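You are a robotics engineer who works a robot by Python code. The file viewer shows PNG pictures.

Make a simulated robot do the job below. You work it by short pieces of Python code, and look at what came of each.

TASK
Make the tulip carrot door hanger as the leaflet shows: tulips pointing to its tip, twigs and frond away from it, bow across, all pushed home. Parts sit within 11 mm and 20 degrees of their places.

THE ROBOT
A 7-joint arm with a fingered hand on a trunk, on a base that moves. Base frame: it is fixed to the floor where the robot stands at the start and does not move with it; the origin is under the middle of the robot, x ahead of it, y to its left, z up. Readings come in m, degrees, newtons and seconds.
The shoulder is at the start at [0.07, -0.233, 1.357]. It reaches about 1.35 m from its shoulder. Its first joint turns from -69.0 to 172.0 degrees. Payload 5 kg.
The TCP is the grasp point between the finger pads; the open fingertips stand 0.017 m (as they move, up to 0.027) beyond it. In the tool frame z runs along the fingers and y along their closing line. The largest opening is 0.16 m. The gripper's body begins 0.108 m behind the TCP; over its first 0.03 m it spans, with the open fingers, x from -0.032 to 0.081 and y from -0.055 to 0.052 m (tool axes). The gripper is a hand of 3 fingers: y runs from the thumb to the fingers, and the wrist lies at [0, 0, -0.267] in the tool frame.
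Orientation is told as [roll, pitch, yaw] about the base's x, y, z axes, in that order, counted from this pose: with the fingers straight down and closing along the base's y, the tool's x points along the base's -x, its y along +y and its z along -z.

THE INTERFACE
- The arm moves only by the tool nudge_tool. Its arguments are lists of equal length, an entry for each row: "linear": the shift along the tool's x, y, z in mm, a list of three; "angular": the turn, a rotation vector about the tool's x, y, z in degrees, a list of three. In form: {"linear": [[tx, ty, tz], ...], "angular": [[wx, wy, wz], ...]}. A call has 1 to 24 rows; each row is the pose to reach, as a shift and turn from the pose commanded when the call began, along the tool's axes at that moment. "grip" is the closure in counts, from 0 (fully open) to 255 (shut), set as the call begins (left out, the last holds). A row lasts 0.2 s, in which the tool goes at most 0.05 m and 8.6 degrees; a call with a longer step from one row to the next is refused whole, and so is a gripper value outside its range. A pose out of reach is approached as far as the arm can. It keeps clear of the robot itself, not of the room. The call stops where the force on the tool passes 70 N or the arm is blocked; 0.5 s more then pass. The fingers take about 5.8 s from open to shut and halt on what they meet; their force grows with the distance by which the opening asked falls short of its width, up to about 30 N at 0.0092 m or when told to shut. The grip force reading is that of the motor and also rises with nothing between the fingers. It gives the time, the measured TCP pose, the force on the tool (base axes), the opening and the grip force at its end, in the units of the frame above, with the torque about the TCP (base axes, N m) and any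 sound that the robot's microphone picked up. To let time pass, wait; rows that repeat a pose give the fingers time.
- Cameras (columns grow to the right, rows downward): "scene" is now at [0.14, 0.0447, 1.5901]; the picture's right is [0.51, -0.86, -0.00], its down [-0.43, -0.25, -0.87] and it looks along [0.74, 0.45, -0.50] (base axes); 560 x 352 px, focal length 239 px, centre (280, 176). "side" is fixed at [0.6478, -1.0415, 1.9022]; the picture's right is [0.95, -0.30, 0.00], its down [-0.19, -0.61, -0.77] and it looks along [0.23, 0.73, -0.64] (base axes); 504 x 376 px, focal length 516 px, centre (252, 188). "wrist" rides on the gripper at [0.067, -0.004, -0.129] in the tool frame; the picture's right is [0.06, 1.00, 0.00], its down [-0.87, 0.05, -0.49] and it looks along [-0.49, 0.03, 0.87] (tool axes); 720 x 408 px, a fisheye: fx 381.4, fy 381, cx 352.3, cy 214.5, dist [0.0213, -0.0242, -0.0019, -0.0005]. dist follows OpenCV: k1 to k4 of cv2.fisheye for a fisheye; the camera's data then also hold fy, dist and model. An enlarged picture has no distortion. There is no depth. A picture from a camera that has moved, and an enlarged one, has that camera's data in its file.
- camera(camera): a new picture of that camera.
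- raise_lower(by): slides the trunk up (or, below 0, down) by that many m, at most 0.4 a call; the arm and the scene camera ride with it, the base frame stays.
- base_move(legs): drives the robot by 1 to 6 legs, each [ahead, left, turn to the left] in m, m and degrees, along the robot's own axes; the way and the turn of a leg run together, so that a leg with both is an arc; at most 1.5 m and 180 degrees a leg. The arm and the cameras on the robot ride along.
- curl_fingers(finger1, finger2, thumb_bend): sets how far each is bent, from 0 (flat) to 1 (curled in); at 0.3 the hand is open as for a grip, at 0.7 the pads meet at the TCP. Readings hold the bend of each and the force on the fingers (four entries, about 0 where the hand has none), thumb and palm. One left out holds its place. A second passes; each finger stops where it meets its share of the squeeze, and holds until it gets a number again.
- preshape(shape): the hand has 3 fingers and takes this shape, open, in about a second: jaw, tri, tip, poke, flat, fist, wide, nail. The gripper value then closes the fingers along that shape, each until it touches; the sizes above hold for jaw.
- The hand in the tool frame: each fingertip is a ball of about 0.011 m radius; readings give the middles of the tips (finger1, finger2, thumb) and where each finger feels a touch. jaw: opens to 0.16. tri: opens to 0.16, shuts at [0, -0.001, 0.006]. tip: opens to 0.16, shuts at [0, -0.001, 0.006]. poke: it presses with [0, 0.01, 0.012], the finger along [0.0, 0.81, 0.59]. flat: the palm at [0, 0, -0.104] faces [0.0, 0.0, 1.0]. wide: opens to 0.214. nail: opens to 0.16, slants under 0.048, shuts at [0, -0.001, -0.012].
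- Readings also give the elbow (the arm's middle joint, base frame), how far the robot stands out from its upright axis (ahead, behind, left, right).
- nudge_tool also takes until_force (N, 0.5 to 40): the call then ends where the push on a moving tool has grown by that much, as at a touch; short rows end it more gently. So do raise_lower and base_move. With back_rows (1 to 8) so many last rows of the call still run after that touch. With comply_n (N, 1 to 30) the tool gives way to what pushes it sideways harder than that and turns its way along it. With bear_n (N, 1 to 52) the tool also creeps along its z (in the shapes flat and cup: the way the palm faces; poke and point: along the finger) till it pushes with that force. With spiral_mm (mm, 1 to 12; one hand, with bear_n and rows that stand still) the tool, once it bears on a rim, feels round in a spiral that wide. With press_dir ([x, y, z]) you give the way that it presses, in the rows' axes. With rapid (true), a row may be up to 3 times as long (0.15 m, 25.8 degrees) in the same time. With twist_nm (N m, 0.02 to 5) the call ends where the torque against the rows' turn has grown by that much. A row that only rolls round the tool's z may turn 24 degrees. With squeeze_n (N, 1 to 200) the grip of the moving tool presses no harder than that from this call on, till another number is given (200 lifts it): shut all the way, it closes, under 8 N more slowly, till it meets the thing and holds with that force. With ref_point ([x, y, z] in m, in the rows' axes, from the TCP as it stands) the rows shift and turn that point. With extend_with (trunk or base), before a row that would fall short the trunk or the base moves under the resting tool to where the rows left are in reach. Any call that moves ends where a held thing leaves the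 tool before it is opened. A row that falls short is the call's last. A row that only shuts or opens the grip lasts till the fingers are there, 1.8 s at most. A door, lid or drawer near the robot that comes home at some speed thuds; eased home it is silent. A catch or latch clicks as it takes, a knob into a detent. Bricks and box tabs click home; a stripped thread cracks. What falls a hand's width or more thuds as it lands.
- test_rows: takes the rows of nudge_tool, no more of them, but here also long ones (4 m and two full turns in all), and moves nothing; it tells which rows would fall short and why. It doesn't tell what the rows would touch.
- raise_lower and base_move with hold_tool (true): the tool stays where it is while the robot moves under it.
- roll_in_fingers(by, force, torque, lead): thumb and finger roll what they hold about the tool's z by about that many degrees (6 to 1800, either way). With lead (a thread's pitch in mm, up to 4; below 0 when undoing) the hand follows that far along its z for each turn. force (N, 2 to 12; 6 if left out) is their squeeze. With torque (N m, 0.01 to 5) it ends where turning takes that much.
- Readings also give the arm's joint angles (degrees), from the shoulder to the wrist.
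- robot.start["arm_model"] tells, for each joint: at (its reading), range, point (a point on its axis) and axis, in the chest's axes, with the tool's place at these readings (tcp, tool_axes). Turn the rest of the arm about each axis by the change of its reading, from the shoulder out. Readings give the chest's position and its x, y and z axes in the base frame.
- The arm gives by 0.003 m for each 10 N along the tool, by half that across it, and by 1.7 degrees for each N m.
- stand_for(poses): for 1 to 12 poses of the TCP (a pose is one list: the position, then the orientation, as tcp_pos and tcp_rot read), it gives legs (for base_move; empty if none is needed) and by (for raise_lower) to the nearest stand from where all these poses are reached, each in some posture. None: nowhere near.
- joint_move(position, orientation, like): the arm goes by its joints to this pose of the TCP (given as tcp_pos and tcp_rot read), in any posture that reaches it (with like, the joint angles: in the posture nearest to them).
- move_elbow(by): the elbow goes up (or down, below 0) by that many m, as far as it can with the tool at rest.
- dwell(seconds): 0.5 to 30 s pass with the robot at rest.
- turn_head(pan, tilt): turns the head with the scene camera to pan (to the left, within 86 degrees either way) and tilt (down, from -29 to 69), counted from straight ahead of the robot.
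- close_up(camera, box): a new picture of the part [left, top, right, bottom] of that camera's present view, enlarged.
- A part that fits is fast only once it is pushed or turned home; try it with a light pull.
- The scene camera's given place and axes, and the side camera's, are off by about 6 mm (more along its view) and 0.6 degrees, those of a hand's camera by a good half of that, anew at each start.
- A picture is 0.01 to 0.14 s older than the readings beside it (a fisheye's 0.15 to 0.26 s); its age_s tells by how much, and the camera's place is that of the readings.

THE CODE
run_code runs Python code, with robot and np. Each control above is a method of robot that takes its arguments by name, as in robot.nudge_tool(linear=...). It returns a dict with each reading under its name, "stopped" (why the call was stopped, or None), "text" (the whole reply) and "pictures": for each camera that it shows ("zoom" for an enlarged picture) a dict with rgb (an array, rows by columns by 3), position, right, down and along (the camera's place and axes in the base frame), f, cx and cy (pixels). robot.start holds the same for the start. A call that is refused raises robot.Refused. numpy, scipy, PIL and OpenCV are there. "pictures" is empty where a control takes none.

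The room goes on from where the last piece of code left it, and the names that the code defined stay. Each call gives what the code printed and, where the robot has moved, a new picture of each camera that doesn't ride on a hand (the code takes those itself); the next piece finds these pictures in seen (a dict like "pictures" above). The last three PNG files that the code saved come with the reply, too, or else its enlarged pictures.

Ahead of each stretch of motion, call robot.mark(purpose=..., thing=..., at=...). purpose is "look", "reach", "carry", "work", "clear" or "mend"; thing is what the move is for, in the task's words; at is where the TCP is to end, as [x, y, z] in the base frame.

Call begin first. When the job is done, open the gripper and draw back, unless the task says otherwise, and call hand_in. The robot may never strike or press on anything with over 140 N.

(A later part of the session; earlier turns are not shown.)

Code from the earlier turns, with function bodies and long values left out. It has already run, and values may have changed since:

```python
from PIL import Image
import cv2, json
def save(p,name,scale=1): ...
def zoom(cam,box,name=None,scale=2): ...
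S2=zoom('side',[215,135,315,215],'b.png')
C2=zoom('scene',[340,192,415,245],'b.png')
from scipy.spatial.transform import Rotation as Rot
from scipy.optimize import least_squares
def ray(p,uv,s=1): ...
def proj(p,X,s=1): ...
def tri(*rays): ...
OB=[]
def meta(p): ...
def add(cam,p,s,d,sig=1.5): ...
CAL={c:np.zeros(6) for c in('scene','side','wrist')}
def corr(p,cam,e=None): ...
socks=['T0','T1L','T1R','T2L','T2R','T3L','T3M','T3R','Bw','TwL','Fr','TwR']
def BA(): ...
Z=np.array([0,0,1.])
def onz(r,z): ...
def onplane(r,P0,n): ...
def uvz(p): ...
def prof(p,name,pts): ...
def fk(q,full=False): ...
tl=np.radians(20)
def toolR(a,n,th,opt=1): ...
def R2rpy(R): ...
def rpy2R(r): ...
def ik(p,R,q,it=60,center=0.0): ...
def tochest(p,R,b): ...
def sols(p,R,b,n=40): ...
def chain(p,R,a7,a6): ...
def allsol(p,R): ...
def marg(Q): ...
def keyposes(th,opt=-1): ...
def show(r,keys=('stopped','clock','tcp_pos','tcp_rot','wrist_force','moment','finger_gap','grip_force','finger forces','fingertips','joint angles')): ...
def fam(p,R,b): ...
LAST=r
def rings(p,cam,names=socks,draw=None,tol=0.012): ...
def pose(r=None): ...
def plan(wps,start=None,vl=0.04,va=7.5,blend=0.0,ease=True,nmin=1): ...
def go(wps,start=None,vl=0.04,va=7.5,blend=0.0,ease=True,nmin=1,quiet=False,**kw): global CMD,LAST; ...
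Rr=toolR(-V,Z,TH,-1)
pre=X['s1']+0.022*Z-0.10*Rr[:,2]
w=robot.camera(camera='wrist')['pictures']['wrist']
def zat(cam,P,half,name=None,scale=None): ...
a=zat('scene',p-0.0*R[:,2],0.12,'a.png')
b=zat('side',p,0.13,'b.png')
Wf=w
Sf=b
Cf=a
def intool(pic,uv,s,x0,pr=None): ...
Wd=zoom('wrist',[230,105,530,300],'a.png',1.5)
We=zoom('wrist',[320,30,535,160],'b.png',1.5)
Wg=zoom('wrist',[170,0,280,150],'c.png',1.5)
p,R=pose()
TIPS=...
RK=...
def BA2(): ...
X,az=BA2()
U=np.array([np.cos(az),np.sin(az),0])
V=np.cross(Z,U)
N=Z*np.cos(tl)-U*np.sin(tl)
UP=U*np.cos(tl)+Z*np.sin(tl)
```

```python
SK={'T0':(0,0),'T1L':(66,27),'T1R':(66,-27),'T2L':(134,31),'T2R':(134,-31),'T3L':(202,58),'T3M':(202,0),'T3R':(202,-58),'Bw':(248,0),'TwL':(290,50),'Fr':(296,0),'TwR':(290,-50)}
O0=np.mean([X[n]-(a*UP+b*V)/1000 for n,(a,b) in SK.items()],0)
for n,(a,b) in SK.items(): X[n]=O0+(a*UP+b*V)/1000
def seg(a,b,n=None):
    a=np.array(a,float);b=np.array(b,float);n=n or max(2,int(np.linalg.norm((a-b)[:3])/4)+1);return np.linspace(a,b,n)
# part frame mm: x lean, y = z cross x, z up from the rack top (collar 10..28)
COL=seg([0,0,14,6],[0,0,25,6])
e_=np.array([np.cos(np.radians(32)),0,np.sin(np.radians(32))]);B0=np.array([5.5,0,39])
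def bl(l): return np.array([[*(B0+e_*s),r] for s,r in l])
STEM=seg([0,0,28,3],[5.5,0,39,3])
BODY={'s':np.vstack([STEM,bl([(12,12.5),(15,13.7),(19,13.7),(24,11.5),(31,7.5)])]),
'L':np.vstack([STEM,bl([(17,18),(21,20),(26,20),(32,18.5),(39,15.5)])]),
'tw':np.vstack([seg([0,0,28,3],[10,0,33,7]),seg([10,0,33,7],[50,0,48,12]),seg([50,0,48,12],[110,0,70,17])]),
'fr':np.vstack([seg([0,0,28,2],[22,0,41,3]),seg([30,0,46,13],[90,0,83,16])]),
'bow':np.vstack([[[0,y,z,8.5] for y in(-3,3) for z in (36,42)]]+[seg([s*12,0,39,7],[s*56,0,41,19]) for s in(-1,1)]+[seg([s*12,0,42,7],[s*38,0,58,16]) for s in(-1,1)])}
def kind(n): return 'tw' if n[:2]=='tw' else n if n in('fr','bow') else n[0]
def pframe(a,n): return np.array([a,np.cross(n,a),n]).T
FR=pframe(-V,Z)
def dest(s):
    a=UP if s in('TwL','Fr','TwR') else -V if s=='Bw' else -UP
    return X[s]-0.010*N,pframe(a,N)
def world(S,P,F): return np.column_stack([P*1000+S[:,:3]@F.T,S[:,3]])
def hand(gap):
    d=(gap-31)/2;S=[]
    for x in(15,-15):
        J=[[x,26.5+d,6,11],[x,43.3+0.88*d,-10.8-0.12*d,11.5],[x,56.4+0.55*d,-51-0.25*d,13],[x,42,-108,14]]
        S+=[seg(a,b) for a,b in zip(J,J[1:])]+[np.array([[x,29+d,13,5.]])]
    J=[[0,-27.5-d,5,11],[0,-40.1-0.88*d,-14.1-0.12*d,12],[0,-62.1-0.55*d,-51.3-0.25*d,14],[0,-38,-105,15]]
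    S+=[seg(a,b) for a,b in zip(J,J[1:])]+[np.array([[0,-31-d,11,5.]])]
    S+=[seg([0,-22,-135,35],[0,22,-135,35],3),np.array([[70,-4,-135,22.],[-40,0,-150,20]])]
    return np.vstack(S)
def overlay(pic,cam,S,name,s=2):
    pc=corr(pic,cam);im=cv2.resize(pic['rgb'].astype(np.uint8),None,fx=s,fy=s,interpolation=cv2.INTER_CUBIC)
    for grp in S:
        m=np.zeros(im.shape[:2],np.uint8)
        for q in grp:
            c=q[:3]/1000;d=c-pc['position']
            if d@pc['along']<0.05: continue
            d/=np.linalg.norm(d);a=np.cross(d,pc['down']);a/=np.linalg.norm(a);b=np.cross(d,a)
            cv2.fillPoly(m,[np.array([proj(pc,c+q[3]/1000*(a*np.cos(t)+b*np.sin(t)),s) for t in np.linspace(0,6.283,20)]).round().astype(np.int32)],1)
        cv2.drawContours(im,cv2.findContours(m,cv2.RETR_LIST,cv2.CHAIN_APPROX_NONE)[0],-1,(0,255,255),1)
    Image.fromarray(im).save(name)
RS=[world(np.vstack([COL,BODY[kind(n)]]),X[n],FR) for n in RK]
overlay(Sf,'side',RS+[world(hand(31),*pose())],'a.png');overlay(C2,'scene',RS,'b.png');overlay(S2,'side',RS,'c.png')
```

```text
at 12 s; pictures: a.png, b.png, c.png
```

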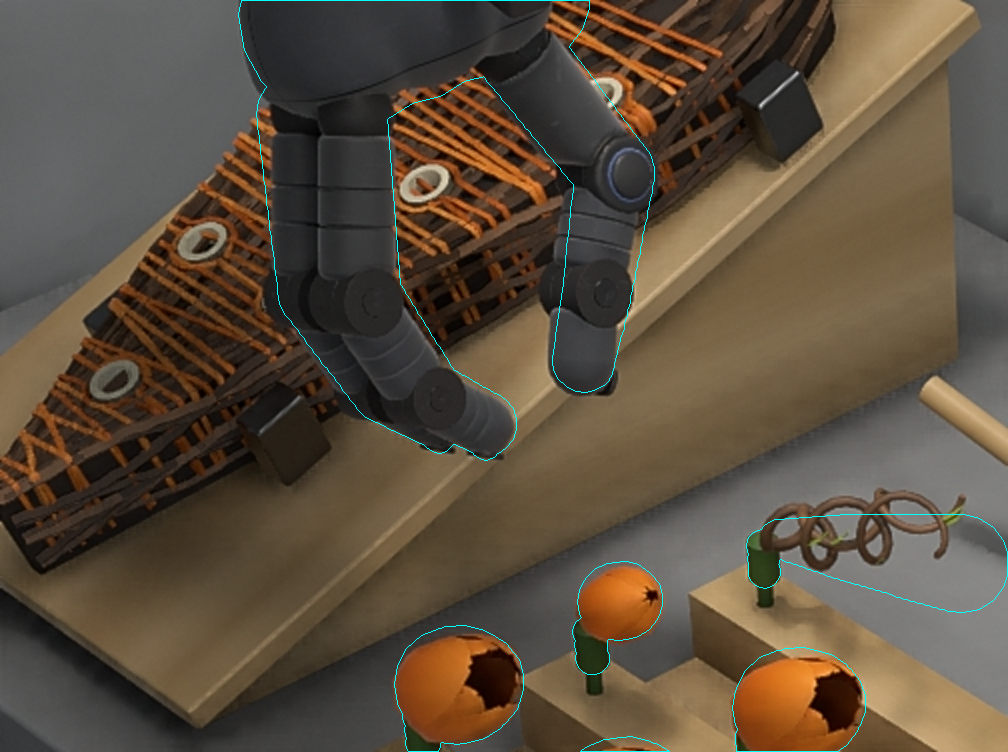

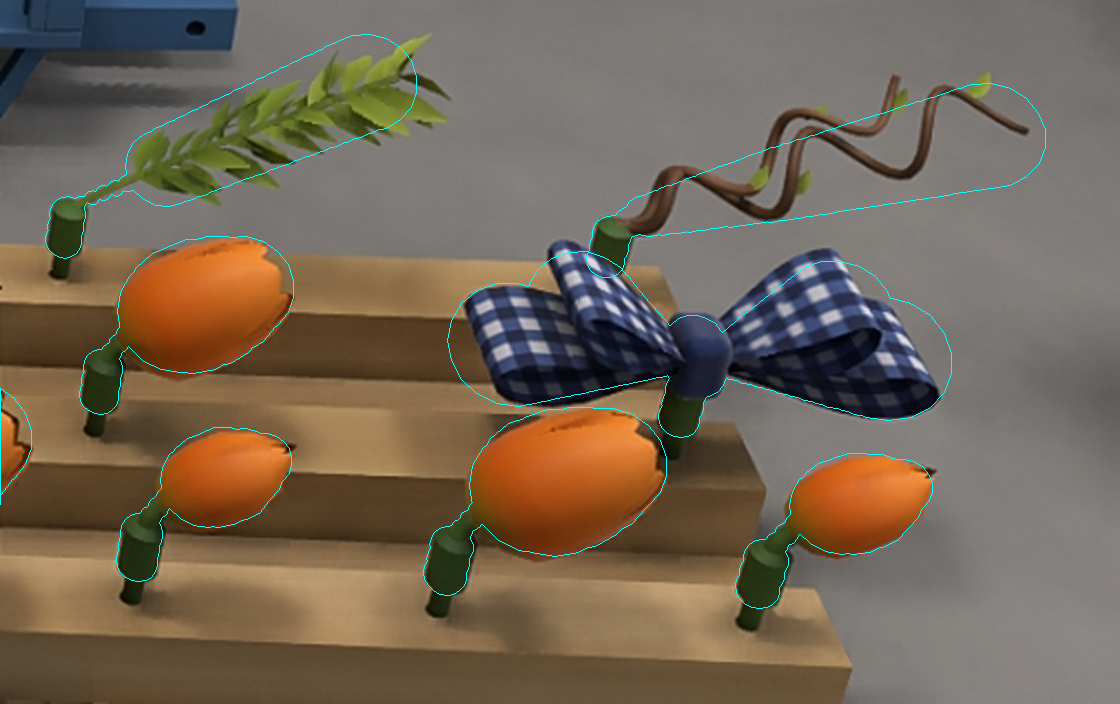

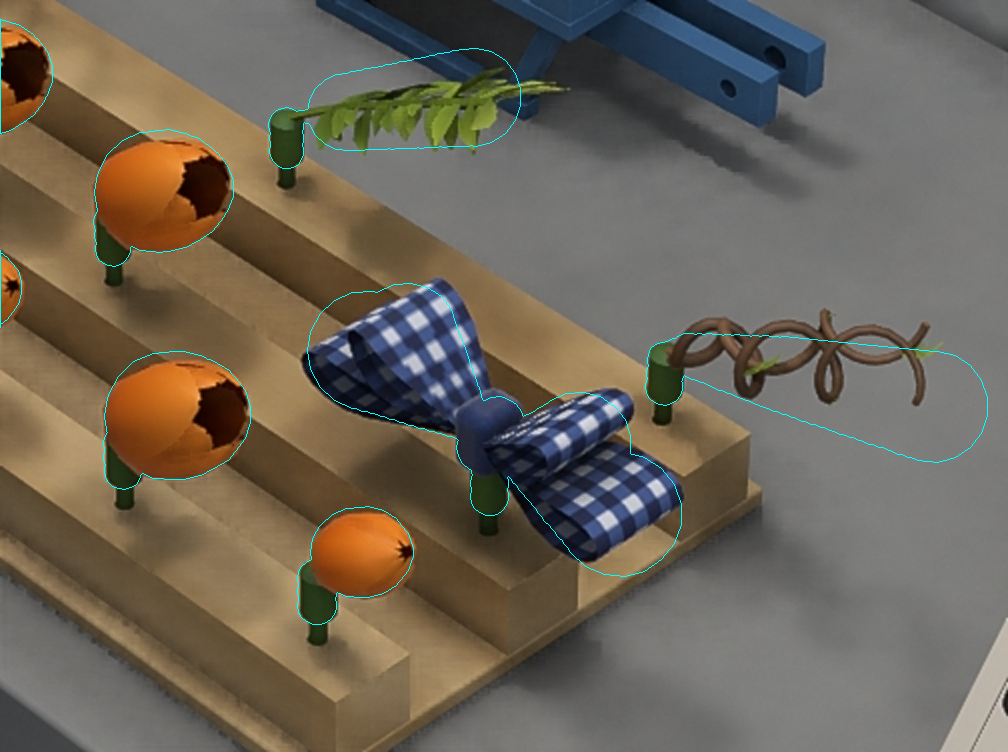

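```python
BODY['tw']=np.vstack([seg([0,0,28,3],[11,0,35,8]),seg([11,0,35,8],[45,0,54,12]),seg([45,0,54,12],[95,0,82,17])])
BODY['fr']=np.vstack([seg([0,0,28,2],[22,0,41,3]),seg([32,0,46,13],[97,0,84,15])])
from scipy.spatial.distance import cdist
def clr(A,B): return (cdist(A[:,:3],B[:,:3])-A[:,3:4]-B[:,3]).min() if len(B) else 99
def grasp(psi,th,ph,h=20,rr=16.4):
    R=Rot.from_euler('ZYX',[-psi,-th,ph],degrees=True).as_matrix()@np.diag([1.,-1,-1])
    def f(x):
        g=x[3];T=np.array([[15,11+g/2,6],[-15,11+g/2,6],[0,-12-g/2,5]])@R.T+x[:3]
        return np.append(np.hypot(T[:,0],T[:,1])-rr,(T[0,2]+T[1,2]+2*T[2,2])/4-h)
    s=least_squares(f,np.append(R@[0,-5,-6]+[0,0,h],3.));return s.x[:3]/1000,R,s.x[3]
def rackobs(left): return np.vstack([world(np.vstack([COL,BODY[kind(n)]]),X[n],FR) for n in left]) if left else np.zeros((0,4))
def carobs(done): return np.vstack([world(np.vstack([COL,BODY[kind(n)]]),*dest(s)) for n,s in done]) if done else np.zeros((0,4))
def inframe(PF,g): return PF[0]+PF[1]@g[0],PF[1]@g[1]
SEQ=[('s1','T0'),('s3','T1L'),('s2','T1R'),('L1','T2L'),('L3','T2R'),('L2','T3L'),('L4','T3M'),('L5','T3R'),('twA','TwR'),('fr','Fr'),('twB','TwL')]
def evalg(i,g,og=16):
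    n,s=SEQ[i];left=[a for a,_ in SEQ[i+1:]]+['bow']
    own=clr(world(hand(g[2]),g[0],g[1]),BODY[kind(n)])
    H=hand(og)
    return own,clr(world(H,*inframe((X[n],FR),g)),rackobs(left)),clr(world(H,*inframe(dest(s),g)),carobs(SEQ[:i]))
GG={(a,b,c):grasp(a,b,c) for a in (-10,0,10,15,20,25,30,40,50) for b in (0,8,15) for c in (-10,0,6,12)}
print(GG[(15,0,0)])
for i,(n,s) in enumerate(SEQ):
    ev={k:np.round(evalg(i,g),1) for k,g in GG.items()}
    print(n,s,' upright:',' '.join(f"{k[0]}:{v.tolist()}" for k,v in ev.items() if k[1]==0 and k[2]==0))
    print('     best:',' '.join(f"{k}:{ev[k].tolist()}" for k in sorted(ev,key=lambda k:-min(ev[k].min(),4)+0.08*np.hypot(k[1],k[2]))[:5]))
```

```text
(array([0.0011, 0.0042, 0.0255]), array([[ 0.9659, -0.2588,  0.    ],
       [-0.2588, -0.9659,  0.    ],
       [ 0.    ,  0.    , -1.    ]]), np.float64(0.03023378242790183))
s1 T0  upright: -10:[-1.2, 4.0, 99.0] 0:[0.7, 2.7, 99.0] 10:[2.3, 3.6, 99.0] 15:[3.2, 5.2, 99.0] 20:[4.0, 7.2, 99.0] 25:[3.3, 9.8, 99.0] 30:[2.2, 10.1, 99.0] 40:[-0.6, 11.6, 99.0] 50:[-3.3, 16.1, 99.0]
     best: (20, 0, 0):[4.0, 7.2, 99.0] (25, 0, 0):[3.3, 9.8, 99.0] (15, 0, 0):[3.2, 5.2, 99.0] (25, 8, 0):[3.5, 11.2, 99.0] (20, 8, 6):[3.6, 9.2, 99.0]
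s3 T1L  upright: -10:[-1.2, 4.1, 45.3] 0:[0.7, 4.9, 48.7] 10:[2.3, 4.1, 43.3] 15:[3.2, 1.3, 40.4] 20:[4.0, -1.1, 37.4] 25:[3.3, -2.4, 34.3] 30:[2.2, -2.2, 31.4] 40:[-0.6, -2.0, 25.6] 50:[-3.3, -9.7, 18.6]
     best: (10, 0, 6):[3.6, 10.3, 43.8] (15, 0, 6):[3.6, 8.1, 41.2] (20, 8, 6):[3.6, 9.0, 40.6] (15, 8, 6):[3.4, 11.2, 43.0] (10, 0, 0):[2.3, 4.1, 43.3]
s2 T1R  upright: -10:[-1.2, 7.9, -7.8] 0:[0.7, 0.3, -9.6] 10:[2.3, -4.9, -8.5] 15:[3.2, -6.0, -6.6] 20:[4.0, -6.7, -4.3] 25:[3.3, -6.1, -1.7] 30:[2.2, -4.4, 1.3] 40:[-0.6, -2.0, 6.6] 50:[-3.3, -9.7, 10.6]
     best: (30, 15, 12):[1.8, 4.6, 2.5] (20, 15, 6):[3.1, 1.5, 1.0] (30, 0, 6):[0.1, 2.2, 1.1] (25, 15, 12):[2.9, 6.4, 1.0] (25, 8, 6):[2.7, 0.2, 1.3]
L1 T2L  upright: -10:[-4.6, 56.6, 36.1] 0:[-2.4, 59.4, 39.2] 10:[-0.3, 62.6, 42.6] 15:[0.7, 64.3, 44.4] 20:[1.6, 62.0, 41.4] 25:[0.1, 57.7, 37.6] 30:[-1.5, 53.8, 33.7] 40:[-5.1, 47.6, 27.2] 50:[-8.8, 44.2, 23.1]
     best: (20, 0, 0):[1.6, 62.0, 41.4] (10, 0, 6):[1.7, 62.6, 42.5] (0, 0, 12):[1.9, 59.3, 39.0] (25, 8, 0):[1.4, 63.6, 41.5] (15, 0, 0):[0.7, 64.3, 44.4]
L3 T2R  upright: -10:[-4.6, -10.9, -7.7] 0:[-2.4, -12.3, -8.7] 10:[-0.3, -10.3, -6.6] 15:[0.7, -7.2, -4.5] 20:[1.6, -3.2, -2.0] 25:[0.1, 1.4, 0.7] 30:[-1.5, 6.3, 3.7] 40:[-5.1, 16.7, 10.2] 50:[-8.8, 25.5, 17.0]
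     best: (25, 0, 0):[0.1, 1.4, 0.7] (30, 0, -10):[0.8, 4.6, 5.9] (40, 8, -10):[-0.2, 7.4, 14.1] (30, 0, 0):[-1.5, 6.3, 3.7] (40, 0, -10):[-1.0, 16.4, 10.5]
L2 T3L  upright: -10:[-4.6, 63.8, 46.8] 0:[-2.4, 62.0, 50.4] 10:[-0.3, 63.0, 45.3] 15:[0.7, 64.7, 42.4] 20:[1.6, 62.0, 39.4] 25:[0.1, 57.7, 36.3] 30:[-1.5, 53.8, 33.3] 40:[-5.1, 47.6, 25.6] 50:[-8.8, 44.2, 17.5]
     best: (20, 0, 0):[1.6, 62.0, 39.4] (10, 0, 6):[1.7, 68.7, 45.8] (0, 0, 12):[1.9, 74.5, 50.1] (25, 8, 0):[1.4, 63.6, 38.5] (15, 0, 0):[0.7, 64.7, 42.4]
L4 T3M  upright: -10:[-4.6, 25.2, -11.2] 0:[-2.4, 18.0, -12.1] 10:[-0.3, 12.2, -9.5] 15:[0.7, 10.3, -7.2] 20:[1.6, 9.4, -4.6] 25:[0.1, 9.0, -1.8] 30:[-1.5, 9.0, 1.3] 40:[-5.1, 10.9, 8.0] 50:[-8.8, 15.6, 14.1]
     best: (25, 8, 0):[1.4, 9.2, 2.4] (25, 15, 6):[1.3, 16.7, 4.7] (30, 15, 0):[1.1, 8.1, 8.1] (20, 15, 6):[0.9, 18.8, 1.4] (25, 15, 0):[0.6, 9.6, 5.4]
L5 T3R  upright: -10:[-4.6, 20.3, -11.2] 0:[-2.4, 12.9, -12.1] 10:[-0.3, 7.0, -9.5] 15:[0.7, 5.0, -7.2] 20:[1.6, 3.7, -4.6] 25:[0.1, 3.4, -1.8] 30:[-1.5, 3.9, 1.3] 40:[-5.1, 4.2, 8.0] 50:[-8.8, 9.0, 14.1]
     best: (25, 8, 0):[1.4, 3.6, 2.4] (25, 15, 6):[1.3, 10.7, 4.7] (30, 15, 0):[1.1, 2.7, 8.1] (20, 15, 6):[0.9, 12.8, 1.4] (25, 15, 0):[0.6, 4.4, 5.4]
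twA TwR  upright: -10:[-3.4, 145.0, 59.3] 0:[-2.4, 146.7, 56.3] 10:[-1.1, 146.3, 53.1] 15:[-0.4, 147.0, 50.9] 20:[0.2, 148.1, 48.5] 25:[0.8, 149.2, 45.9] 30:[0.9, 145.0, 43.6] 40:[-0.7, 136.0, 39.5] 50:[-2.4, 126.9, 36.6]
     best: (30, 0, 0):[0.9, 145.0, 43.6] (25, 0, 0):[0.8, 149.2, 45.9] (20, 0, 6):[1.2, 152.8, 47.9] (15, 0, 12):[1.4, 153.1, 50.5] (10, 0, 12):[1.3, 150.8, 53.1]
fr Fr  upright: -10:[1.7, 79.8, -6.8] 0:[2.8, 85.5, -7.3] 10:[3.6, 91.8, -7.0] 15:[4.0, 94.9, -6.4] 20:[4.4, 98.1, -5.7] 25:[4.6, 101.3, -4.8] 30:[4.6, 100.5, -3.2] 40:[2.8, 100.2, 1.2] 50:[-2.2, 102.4, 4.8]
     best: (40, 8, 0):[4.1, 107.1, 3.8] (40, 0, -10):[4.3, 96.5, 3.3] (40, 15, 0):[3.7, 107.3, 5.9] (40, 8, -10):[3.4, 106.8, 6.0] (50, 15, -10):[3.6, 110.4, 11.1]
twB TwL  upright: -10:[-3.4, 12.9, -2.5] 0:[-2.4, 13.9, 1.1] 10:[-1.1, 12.9, 1.5] 15:[-0.4, 13.6, 0.7] 20:[0.2, 15.1, 0.6] 25:[0.8, 16.1, 1.2] 30:[0.9, 15.4, 2.6] 40:[-0.7, 13.0, 6.2] 50:[-2.4, 13.7, 10.3]
     best: (30, 0, 0):[0.9, 15.4, 2.6] (25, 0, 0):[0.8, 16.1, 1.2] (40, 0, -10):[1.1, 24.2, 8.8] (20, 0, 0):[0.2, 15.1, 0.6] (15, 0, 0):[-0.4, 13.6, 0.7]
at 12 s; pictures: none, as the robot has not moved
```

```python
def slant(PF,g,obs,gap,hs=(0.022,0.06)):
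    """waypoint offsets (world) above the grasp pose with the best clearance"""
    p,R=inframe(PF,g);H=world(hand(gap),p,R);F=PF[1]
    obs=obs[cdist(obs[:,:3],[p*1000])[:,0]<170];H=H[(H[:,:3]-p*1000)@F[:,2]<75]
    def c(o): return clr(H+np.append(F@o*1000,0),obs)
    out=[];prev=np.zeros(3);worst=[round(c(prev),1)]
    for h in hs:
        best=None;k=(h-prev[2])
        for dx in np.linspace(-1.4,0.2,9):
            for dy in np.linspace(-0.6,0.8,8):
                o=prev+k*np.array([dx,dy,1]);cs=np.array([c(prev+(o-prev)*t) for t in (0.15,0.3,0.5,0.75,1)])
                sc=min(cs.min(),7)+0.3*np.minimum(cs,7).mean()-0.5*np.hypot(dx,dy)
                if best is None or sc>best[0]:best=(sc,o,cs.min())
        prev=best[1];out.append(F@prev);worst.append(round(best[2],1))
    print('  slant',[np.round(F.T@o*1000).tolist() for o in out],'clear',np.array(worst).tolist())
    return out
LEFT=list(RK);DONE=[]
P1=onz(ray(corr(We,'wrist'),(159,747),1.5),X['s1'][2]+0.028)-0.028*Z;print(uvz(P1-X['s1'])*1000)
G=grasp(25,10,0,20);print(G)
gp,gR=inframe((P1,FR),G)
o=slant((P1,FR),G,rackobs(LEFT),20)
r=go([(gp+o[1],gR),(gp+o[0],gR),(gp,gR)],vl=0.015,blend=0.4,grip=222,until_force=5)
Wh=zoom('wrist',[260,60,450,270],'a.png',1.5)
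Sh=zat('side',gp,0.06,'b.png');Ch=zat('scene',gp,0.08,'c.png')
print(proj(corr(Wh,'wrist'),P1+0.028*Z,1.5))
```

```text
[0.9857 0.0348 0.    ]
(array([0.0008, 0.0042, 0.0254]), array([[ 0.8925, -0.4226,  0.1574],
       [-0.4162, -0.9063, -0.0734],
       [ 0.1736,  0.    , -0.9848]]), np.float64(0.5226036705753725))
  slant [[-31.0, -9.0, 22.0], [-31.0, -9.0, 60.0]] clear [4.6, 4.8, 15.6]
stopped=None; clock=17.4; tcp_pos=[0.8774, 0.3965, 0.9228]; tcp_rot=[0.0, 10.3, 91.5]; wrist_force=[-0.8, 0.7, 0.2]; moment=[0.01, -0.01, 0.0]; finger_gap=0.0203; grip_force=0.0; finger forces=[0.0, 0.1, 0.0, 0.0, 0.0, 0.1]; fingertips=[[0.0151, 0.0214, 0.0056], [-0.015, 0.0209, 0.0064], [-0.0002, -0.0221, 0.0055]]; joint angles=[93.3, 18.0, -128.1, 88.6, -63.2, 5.5, 9.5]
  rows 10 err mm(uvz) [-1.2  3.1  0.5] deg [ 0.   0.3 -0.2]
[561.9865 700.569 ]
at 17 s; pictures: scene, side, a.png, b.png, c.png
```

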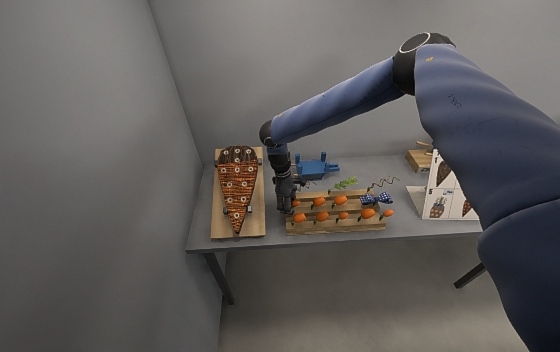

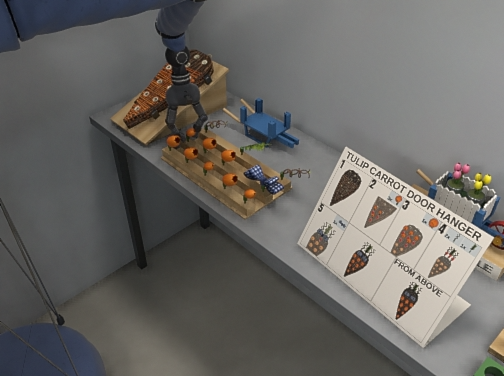

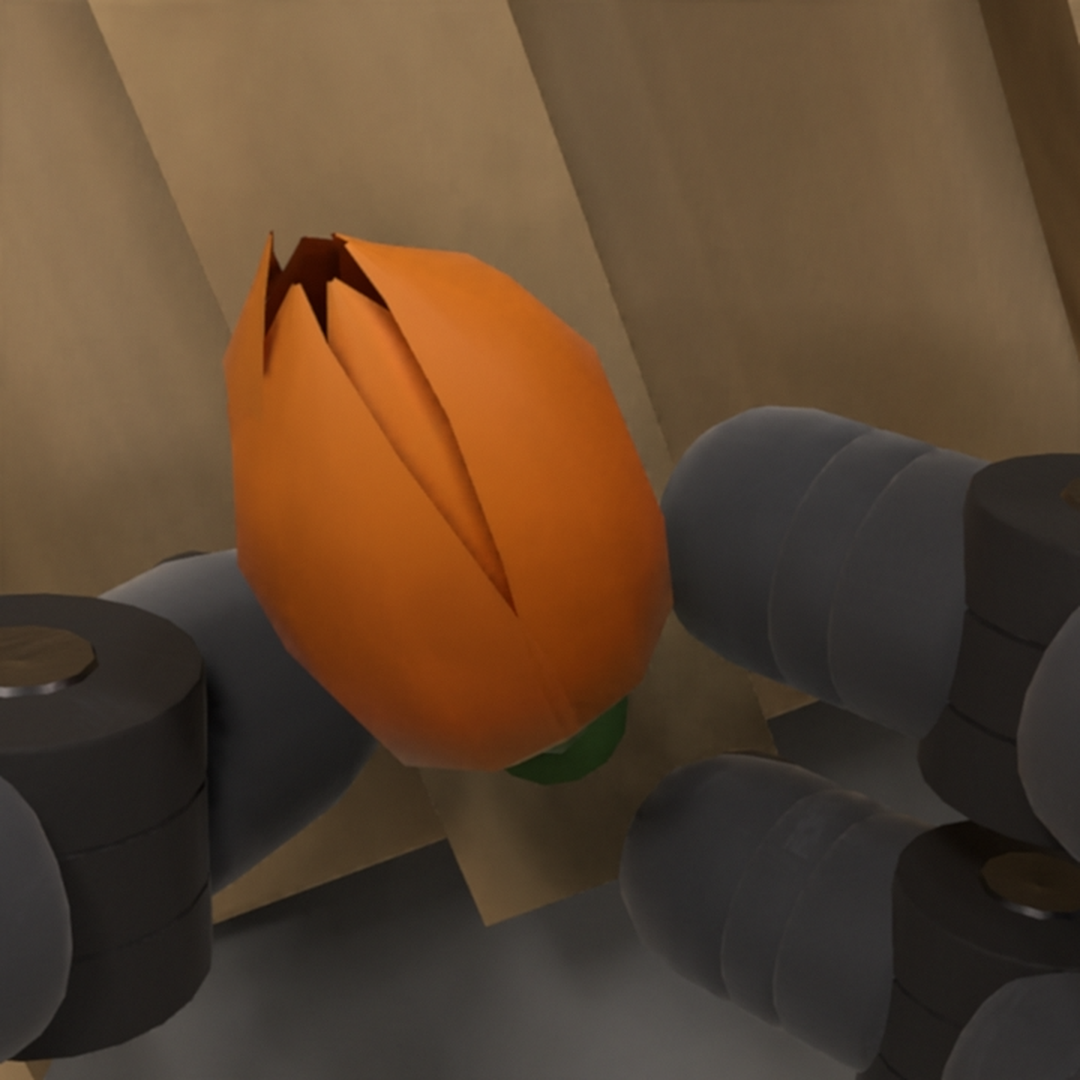

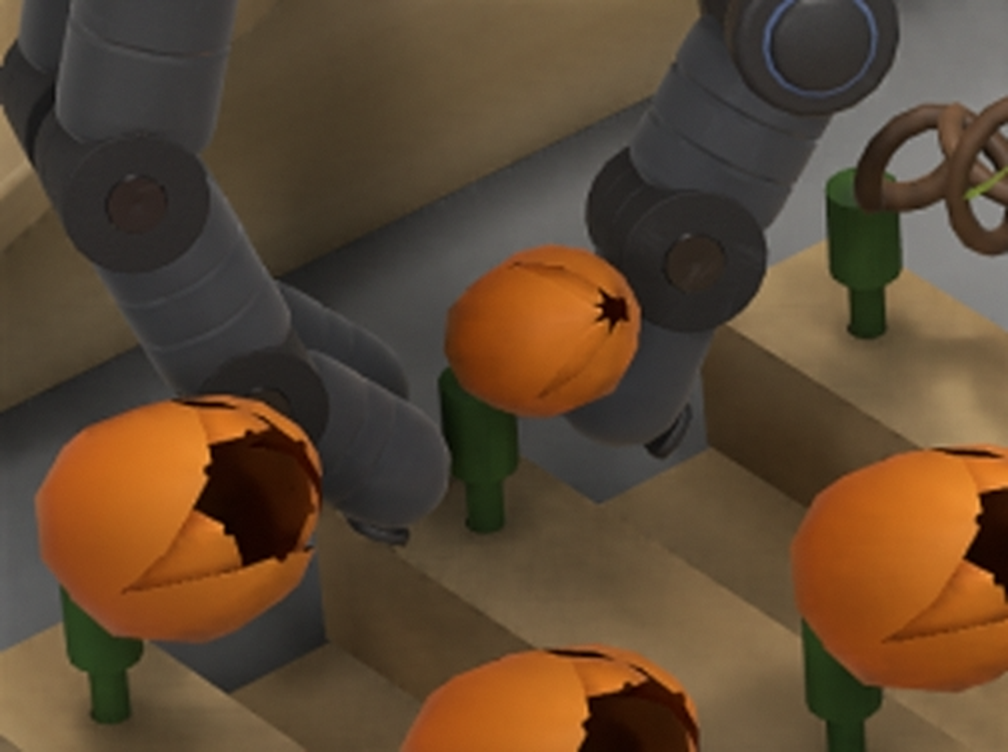

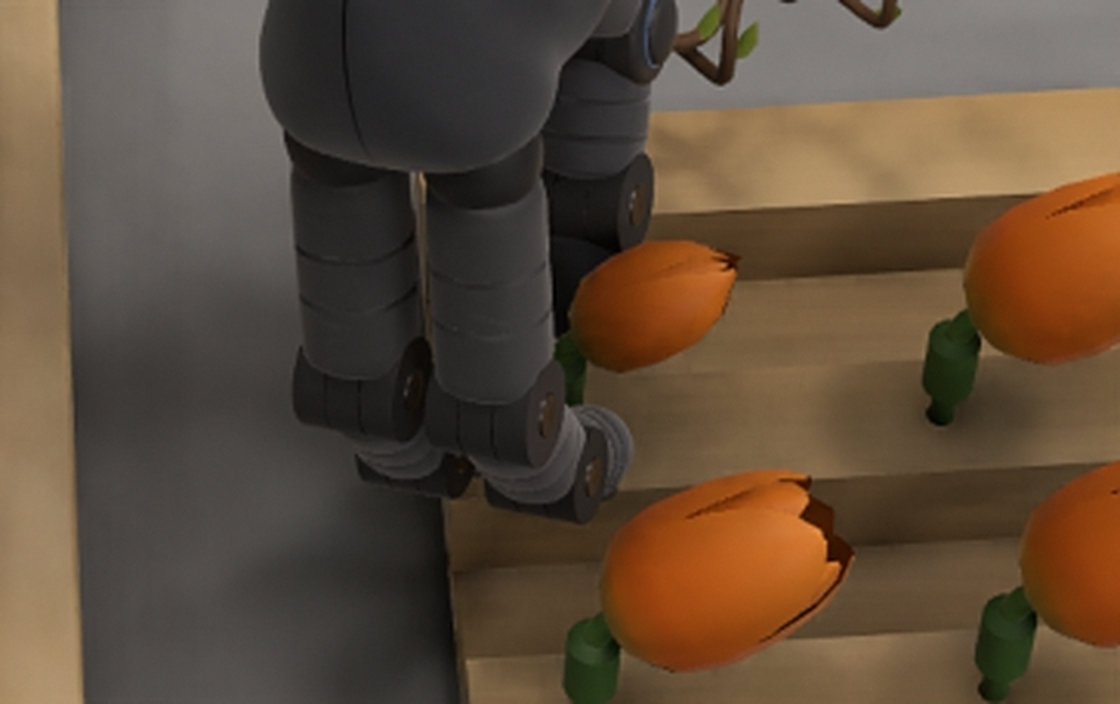

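```python
P2=onz(ray(corr(Wh,'wrist'),(550,708),1.5),X['s1'][2]+0.028)-0.028*Z;print(uvz(P2-X['s1'])*1000)
gp,gR=inframe((P2,FR),G)
r=go([(gp,gR)],grip=255,squeeze_n=20,nmin=1);print(r['text'])
Wi=zoom('wrist',[260,60,450,270],'a.png',1.5)
Si=zat('side',gp,0.06,'b.png')
```

```text
[2.0671 0.2579 0.    ]
stopped=None; clock=18.1; tcp_pos=[0.8816, 0.3936, 0.9225]; tcp_rot=[0.5, 9.8, 91.0]; wrist_force=[-0.4, -0.5, -0.6]; moment=[-0.01, 0.0, -0.01]; finger_gap=0.0068; grip_force=0.1; finger forces=[0.0, 0.1, 0.0, 0.0, 0.0, 0.1]; fingertips=[[0.0149, 0.015, 0.0067], [-0.0148, 0.0152, 0.0057], [-0.0005, -0.0147, 0.0051]]; joint angles=[93.2, 18.6, -127.9, 88.5, -62.9, 5.6, 9.3]
  rows 1 err mm(uvz) [ 0.2 -1.5  0.2] deg [-0.6 -0.2  0.3]
clock: 18.1
tcp_pos: [0.8816, 0.3936, 0.9225]
tcp_rot: [0.5, 9.8, 91.0]
wrist_force: [-0.4, -0.5, -0.6]
moment: [-0.01, 0.0, -0.01]
finger_gap: 0.0068
grip_force: 0.1
shape: tip
bend: [0.68, 0.68, 0.69]
finger forces: [0.0, 0.1, 0.0, 0.0, 0.0, 0.1]
fingertips: [[0.0149, 0.015, 0.0067], [-0.0148, 0.0152, 0.0057], [-0.0005, -0.0147, 0.0051]]
joint angles: [93.2, 18.6, -127.9, 88.5, -62.9, 5.6, 9.3]
elbow: [0.8765, 0.111, 1.5349]
joints allow a turn about the tool's z of: [170.0, -190.0]
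trunk travel left (down, up): [-0.917, 0.023]
robot x, y, heading: [0.1535, 0.1188, 31.0]
stands out: [0.849, 0.28, 0.28, 0.486]
chest position: [0.1647, 0.1254, 1.5258]
chest axes: [[0.8578, 0.5139, -0.0053], [-0.5139, 0.8578, 0.0031], [0.0062, 0.0001, 1.0]]
head pan, tilt: [-7.9, 45.0]
at 18 s; pictures: scene, side, a.png, b.png
```

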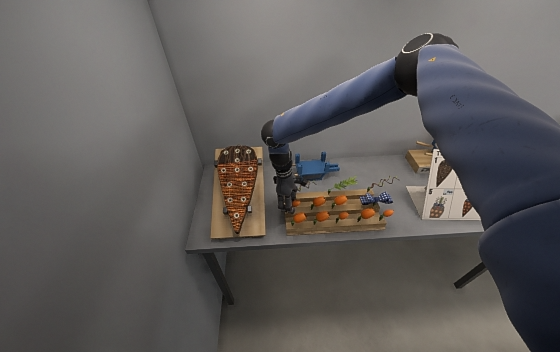

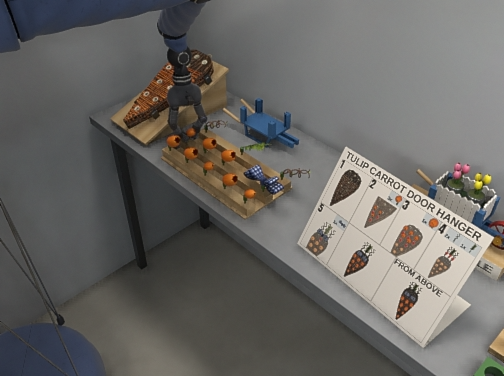

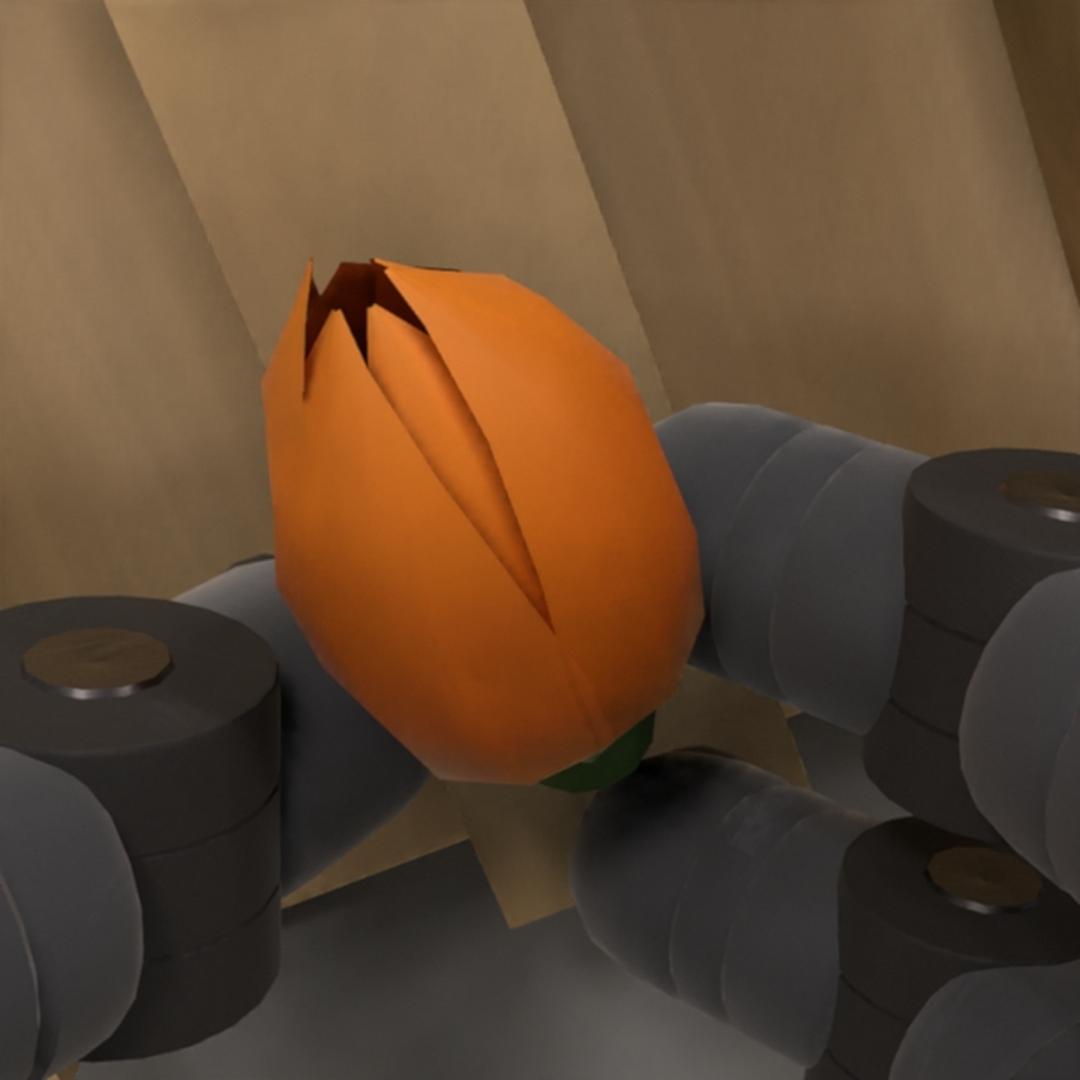

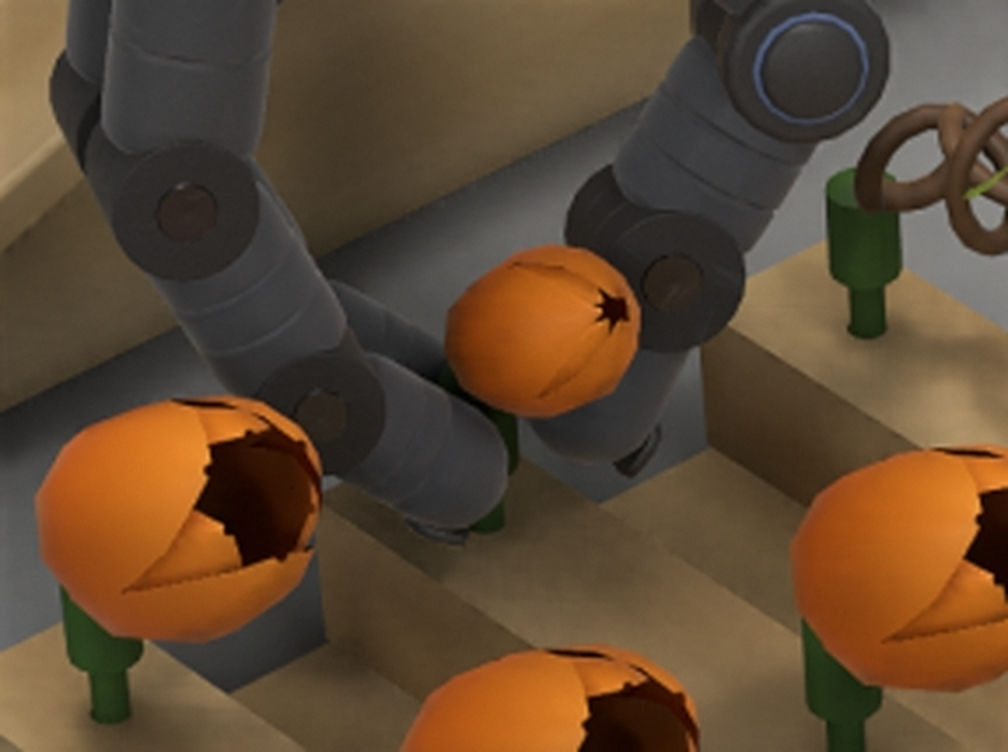

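```python
c=robot.camera(camera='wrist');print(c.keys())
r=robot.nudge_tool(linear=[[0,0,0]],angular=[[0,0,0]],grip=255);LAST=r;print(r['text'])
Wi=zoom('wrist',[260,60,450,270],'a.png',1.5)
Si=zat('side',gp,0.06,'b.png')
```

```text
dict_keys(['stopped', 'text', 'taken', 'pictures'])
clock: 18.9
tcp_pos: [0.8824, 0.3955, 0.9219]
tcp_rot: [0.2, 9.9, 91.1]
wrist_force: [5.3, 1.7, -0.4]
mean force: [1.21, 0.43, 0.26]
moment: [-0.02, -0.04, -0.01]
finger_gap: 0.0
grip_force: 20.5
shape: tip
bend: [0.71, 0.74, 0.71]
finger forces: [6.6, 0.0, 0.1, 0.1, 13.7, 0.0]
fingertips: [[0.0148, 0.0069, 0.0048], [-0.0153, 0.0009, 0.002], [-0.0002, -0.0057, 0.0027]]
touch: [[0.0094, 0.009, -0.0016], -, [0.0, 0.0011, 0.0019]]
joint angles: [93.2, 18.6, -128.0, 88.4, -62.8, 5.5, 9.3]
elbow: [0.8765, 0.111, 1.5349]
joints allow a turn about the tool's z of: [170.0, -190.0]
trunk travel left (down, up): [-0.917, 0.023]
robot x, y, heading: [0.1535, 0.1188, 31.0]
stands out: [0.85, 0.28, 0.28, 0.486]
chest position: [0.1645, 0.127, 1.5275]
chest axes: [[0.8579, 0.5138, -0.0058], [-0.5138, 0.8579, 0.0029], [0.0065, 0.0005, 1.0]]
head pan, tilt: [-7.9, 45.0]
at 19 s; pictures: scene, side, a.png, b.png
```

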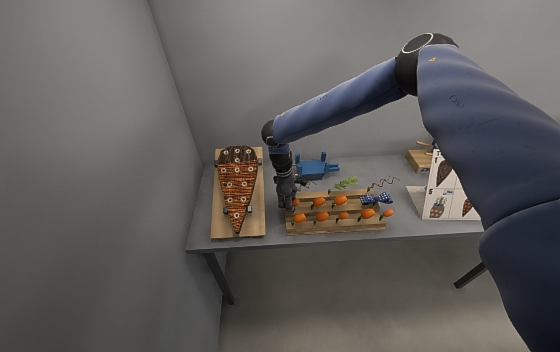

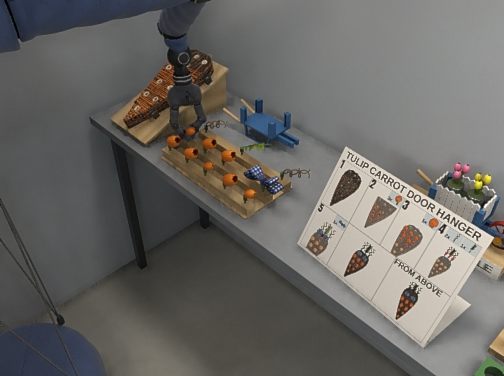

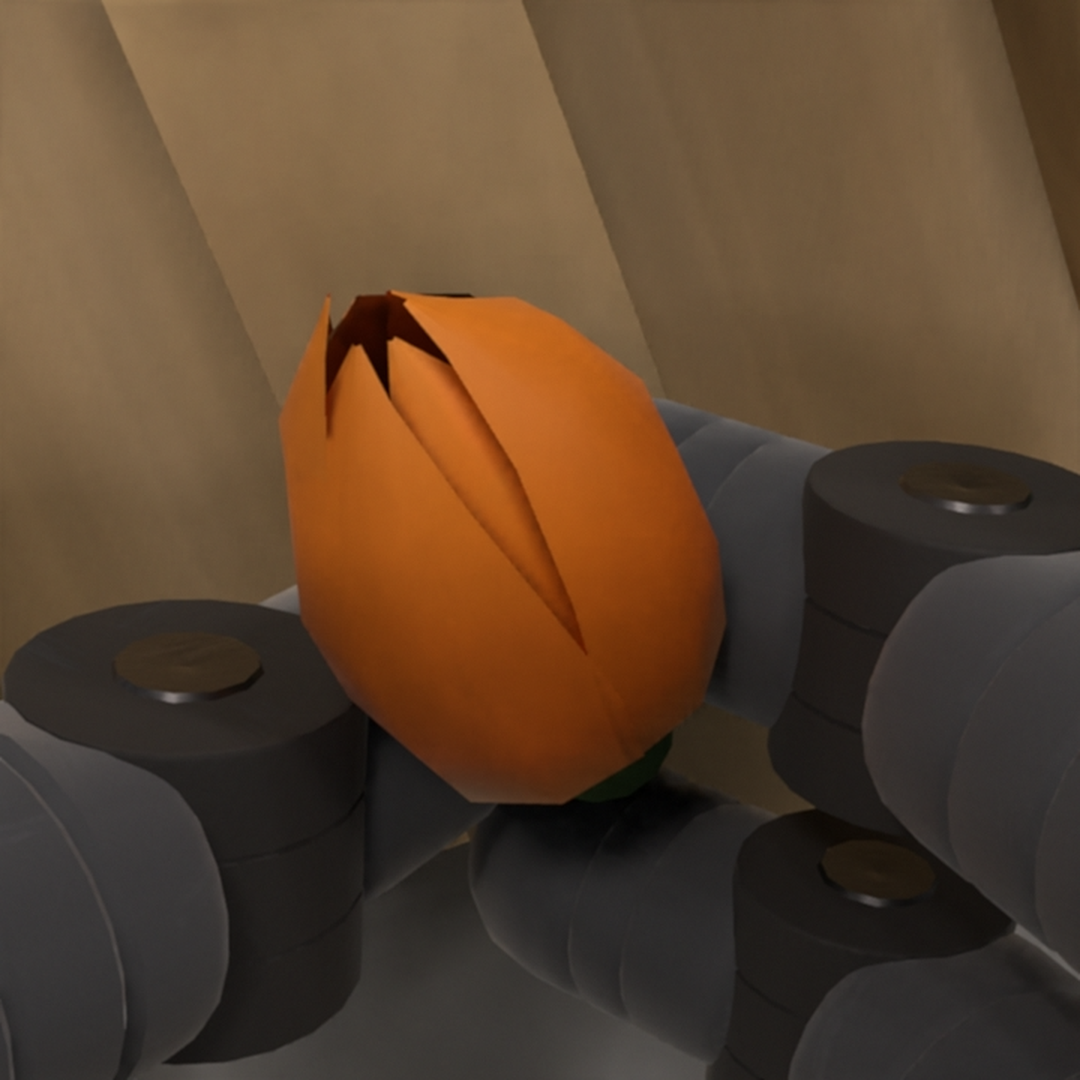

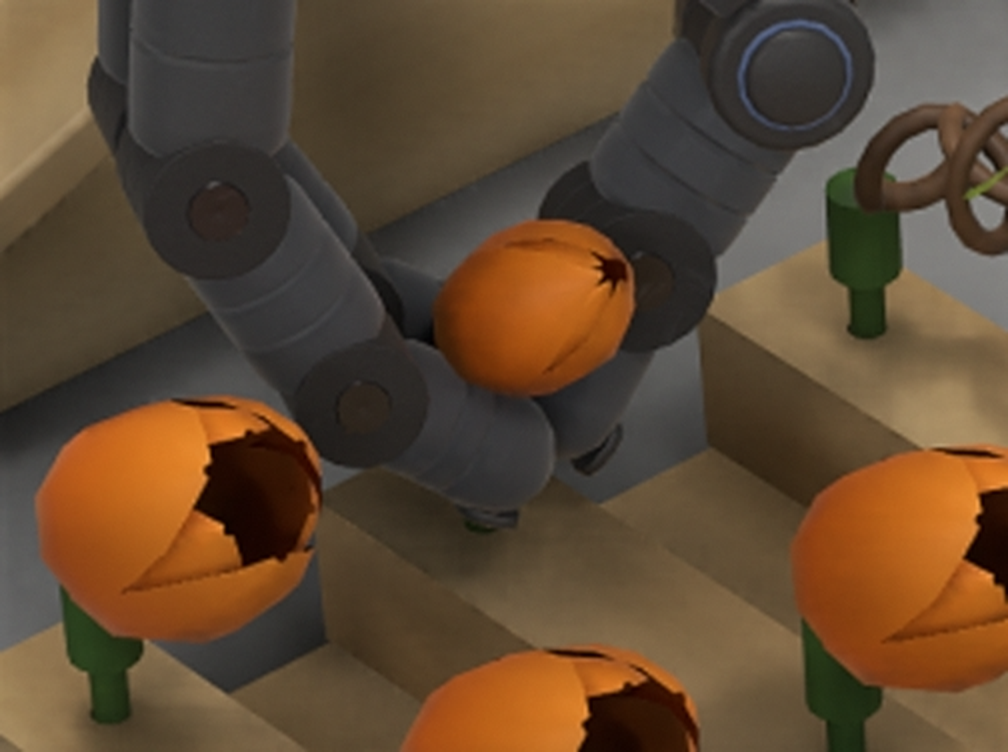

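```python
print(intool(corr(Wi,'wrist'),(595,724),1.5,0.0))
p,R=pose()
for zz in (-0.003,-0.006): print((onplane(ray(corr(Wi,'wrist'),(595,724),1.5),p+R[:,2]*zz,R[:,2])-p)@R*1000)
print('hole in tool',(P2-p)@R*1000,(P2+0.022*Z-p)@R*1000)
Wj=zoom('wrist',[325,160,405,240],'a.png',1.5)
g=np.clip((Wj['rgb']/255.)**0.5*300,0,255).astype(np.uint8);Image.fromarray(g).resize((1080,1080)).save('a.png')
Cj=zat('scene',gp,0.06,'b.png')
w=robot.camera(camera='wrist')['pictures']['wrist']; save(w,'c.png',1.5)
```

```text
[-0.   4.9  1.8]
[ 2.4459  4.5804 -3.    ]
[ 3.9747  4.3631 -6.    ]
hole in tool [-2.6867  5.768  24.9805] [1.0957 5.8436 3.3082]
at 19 s; pictures: a.png, b.png, c.png
```

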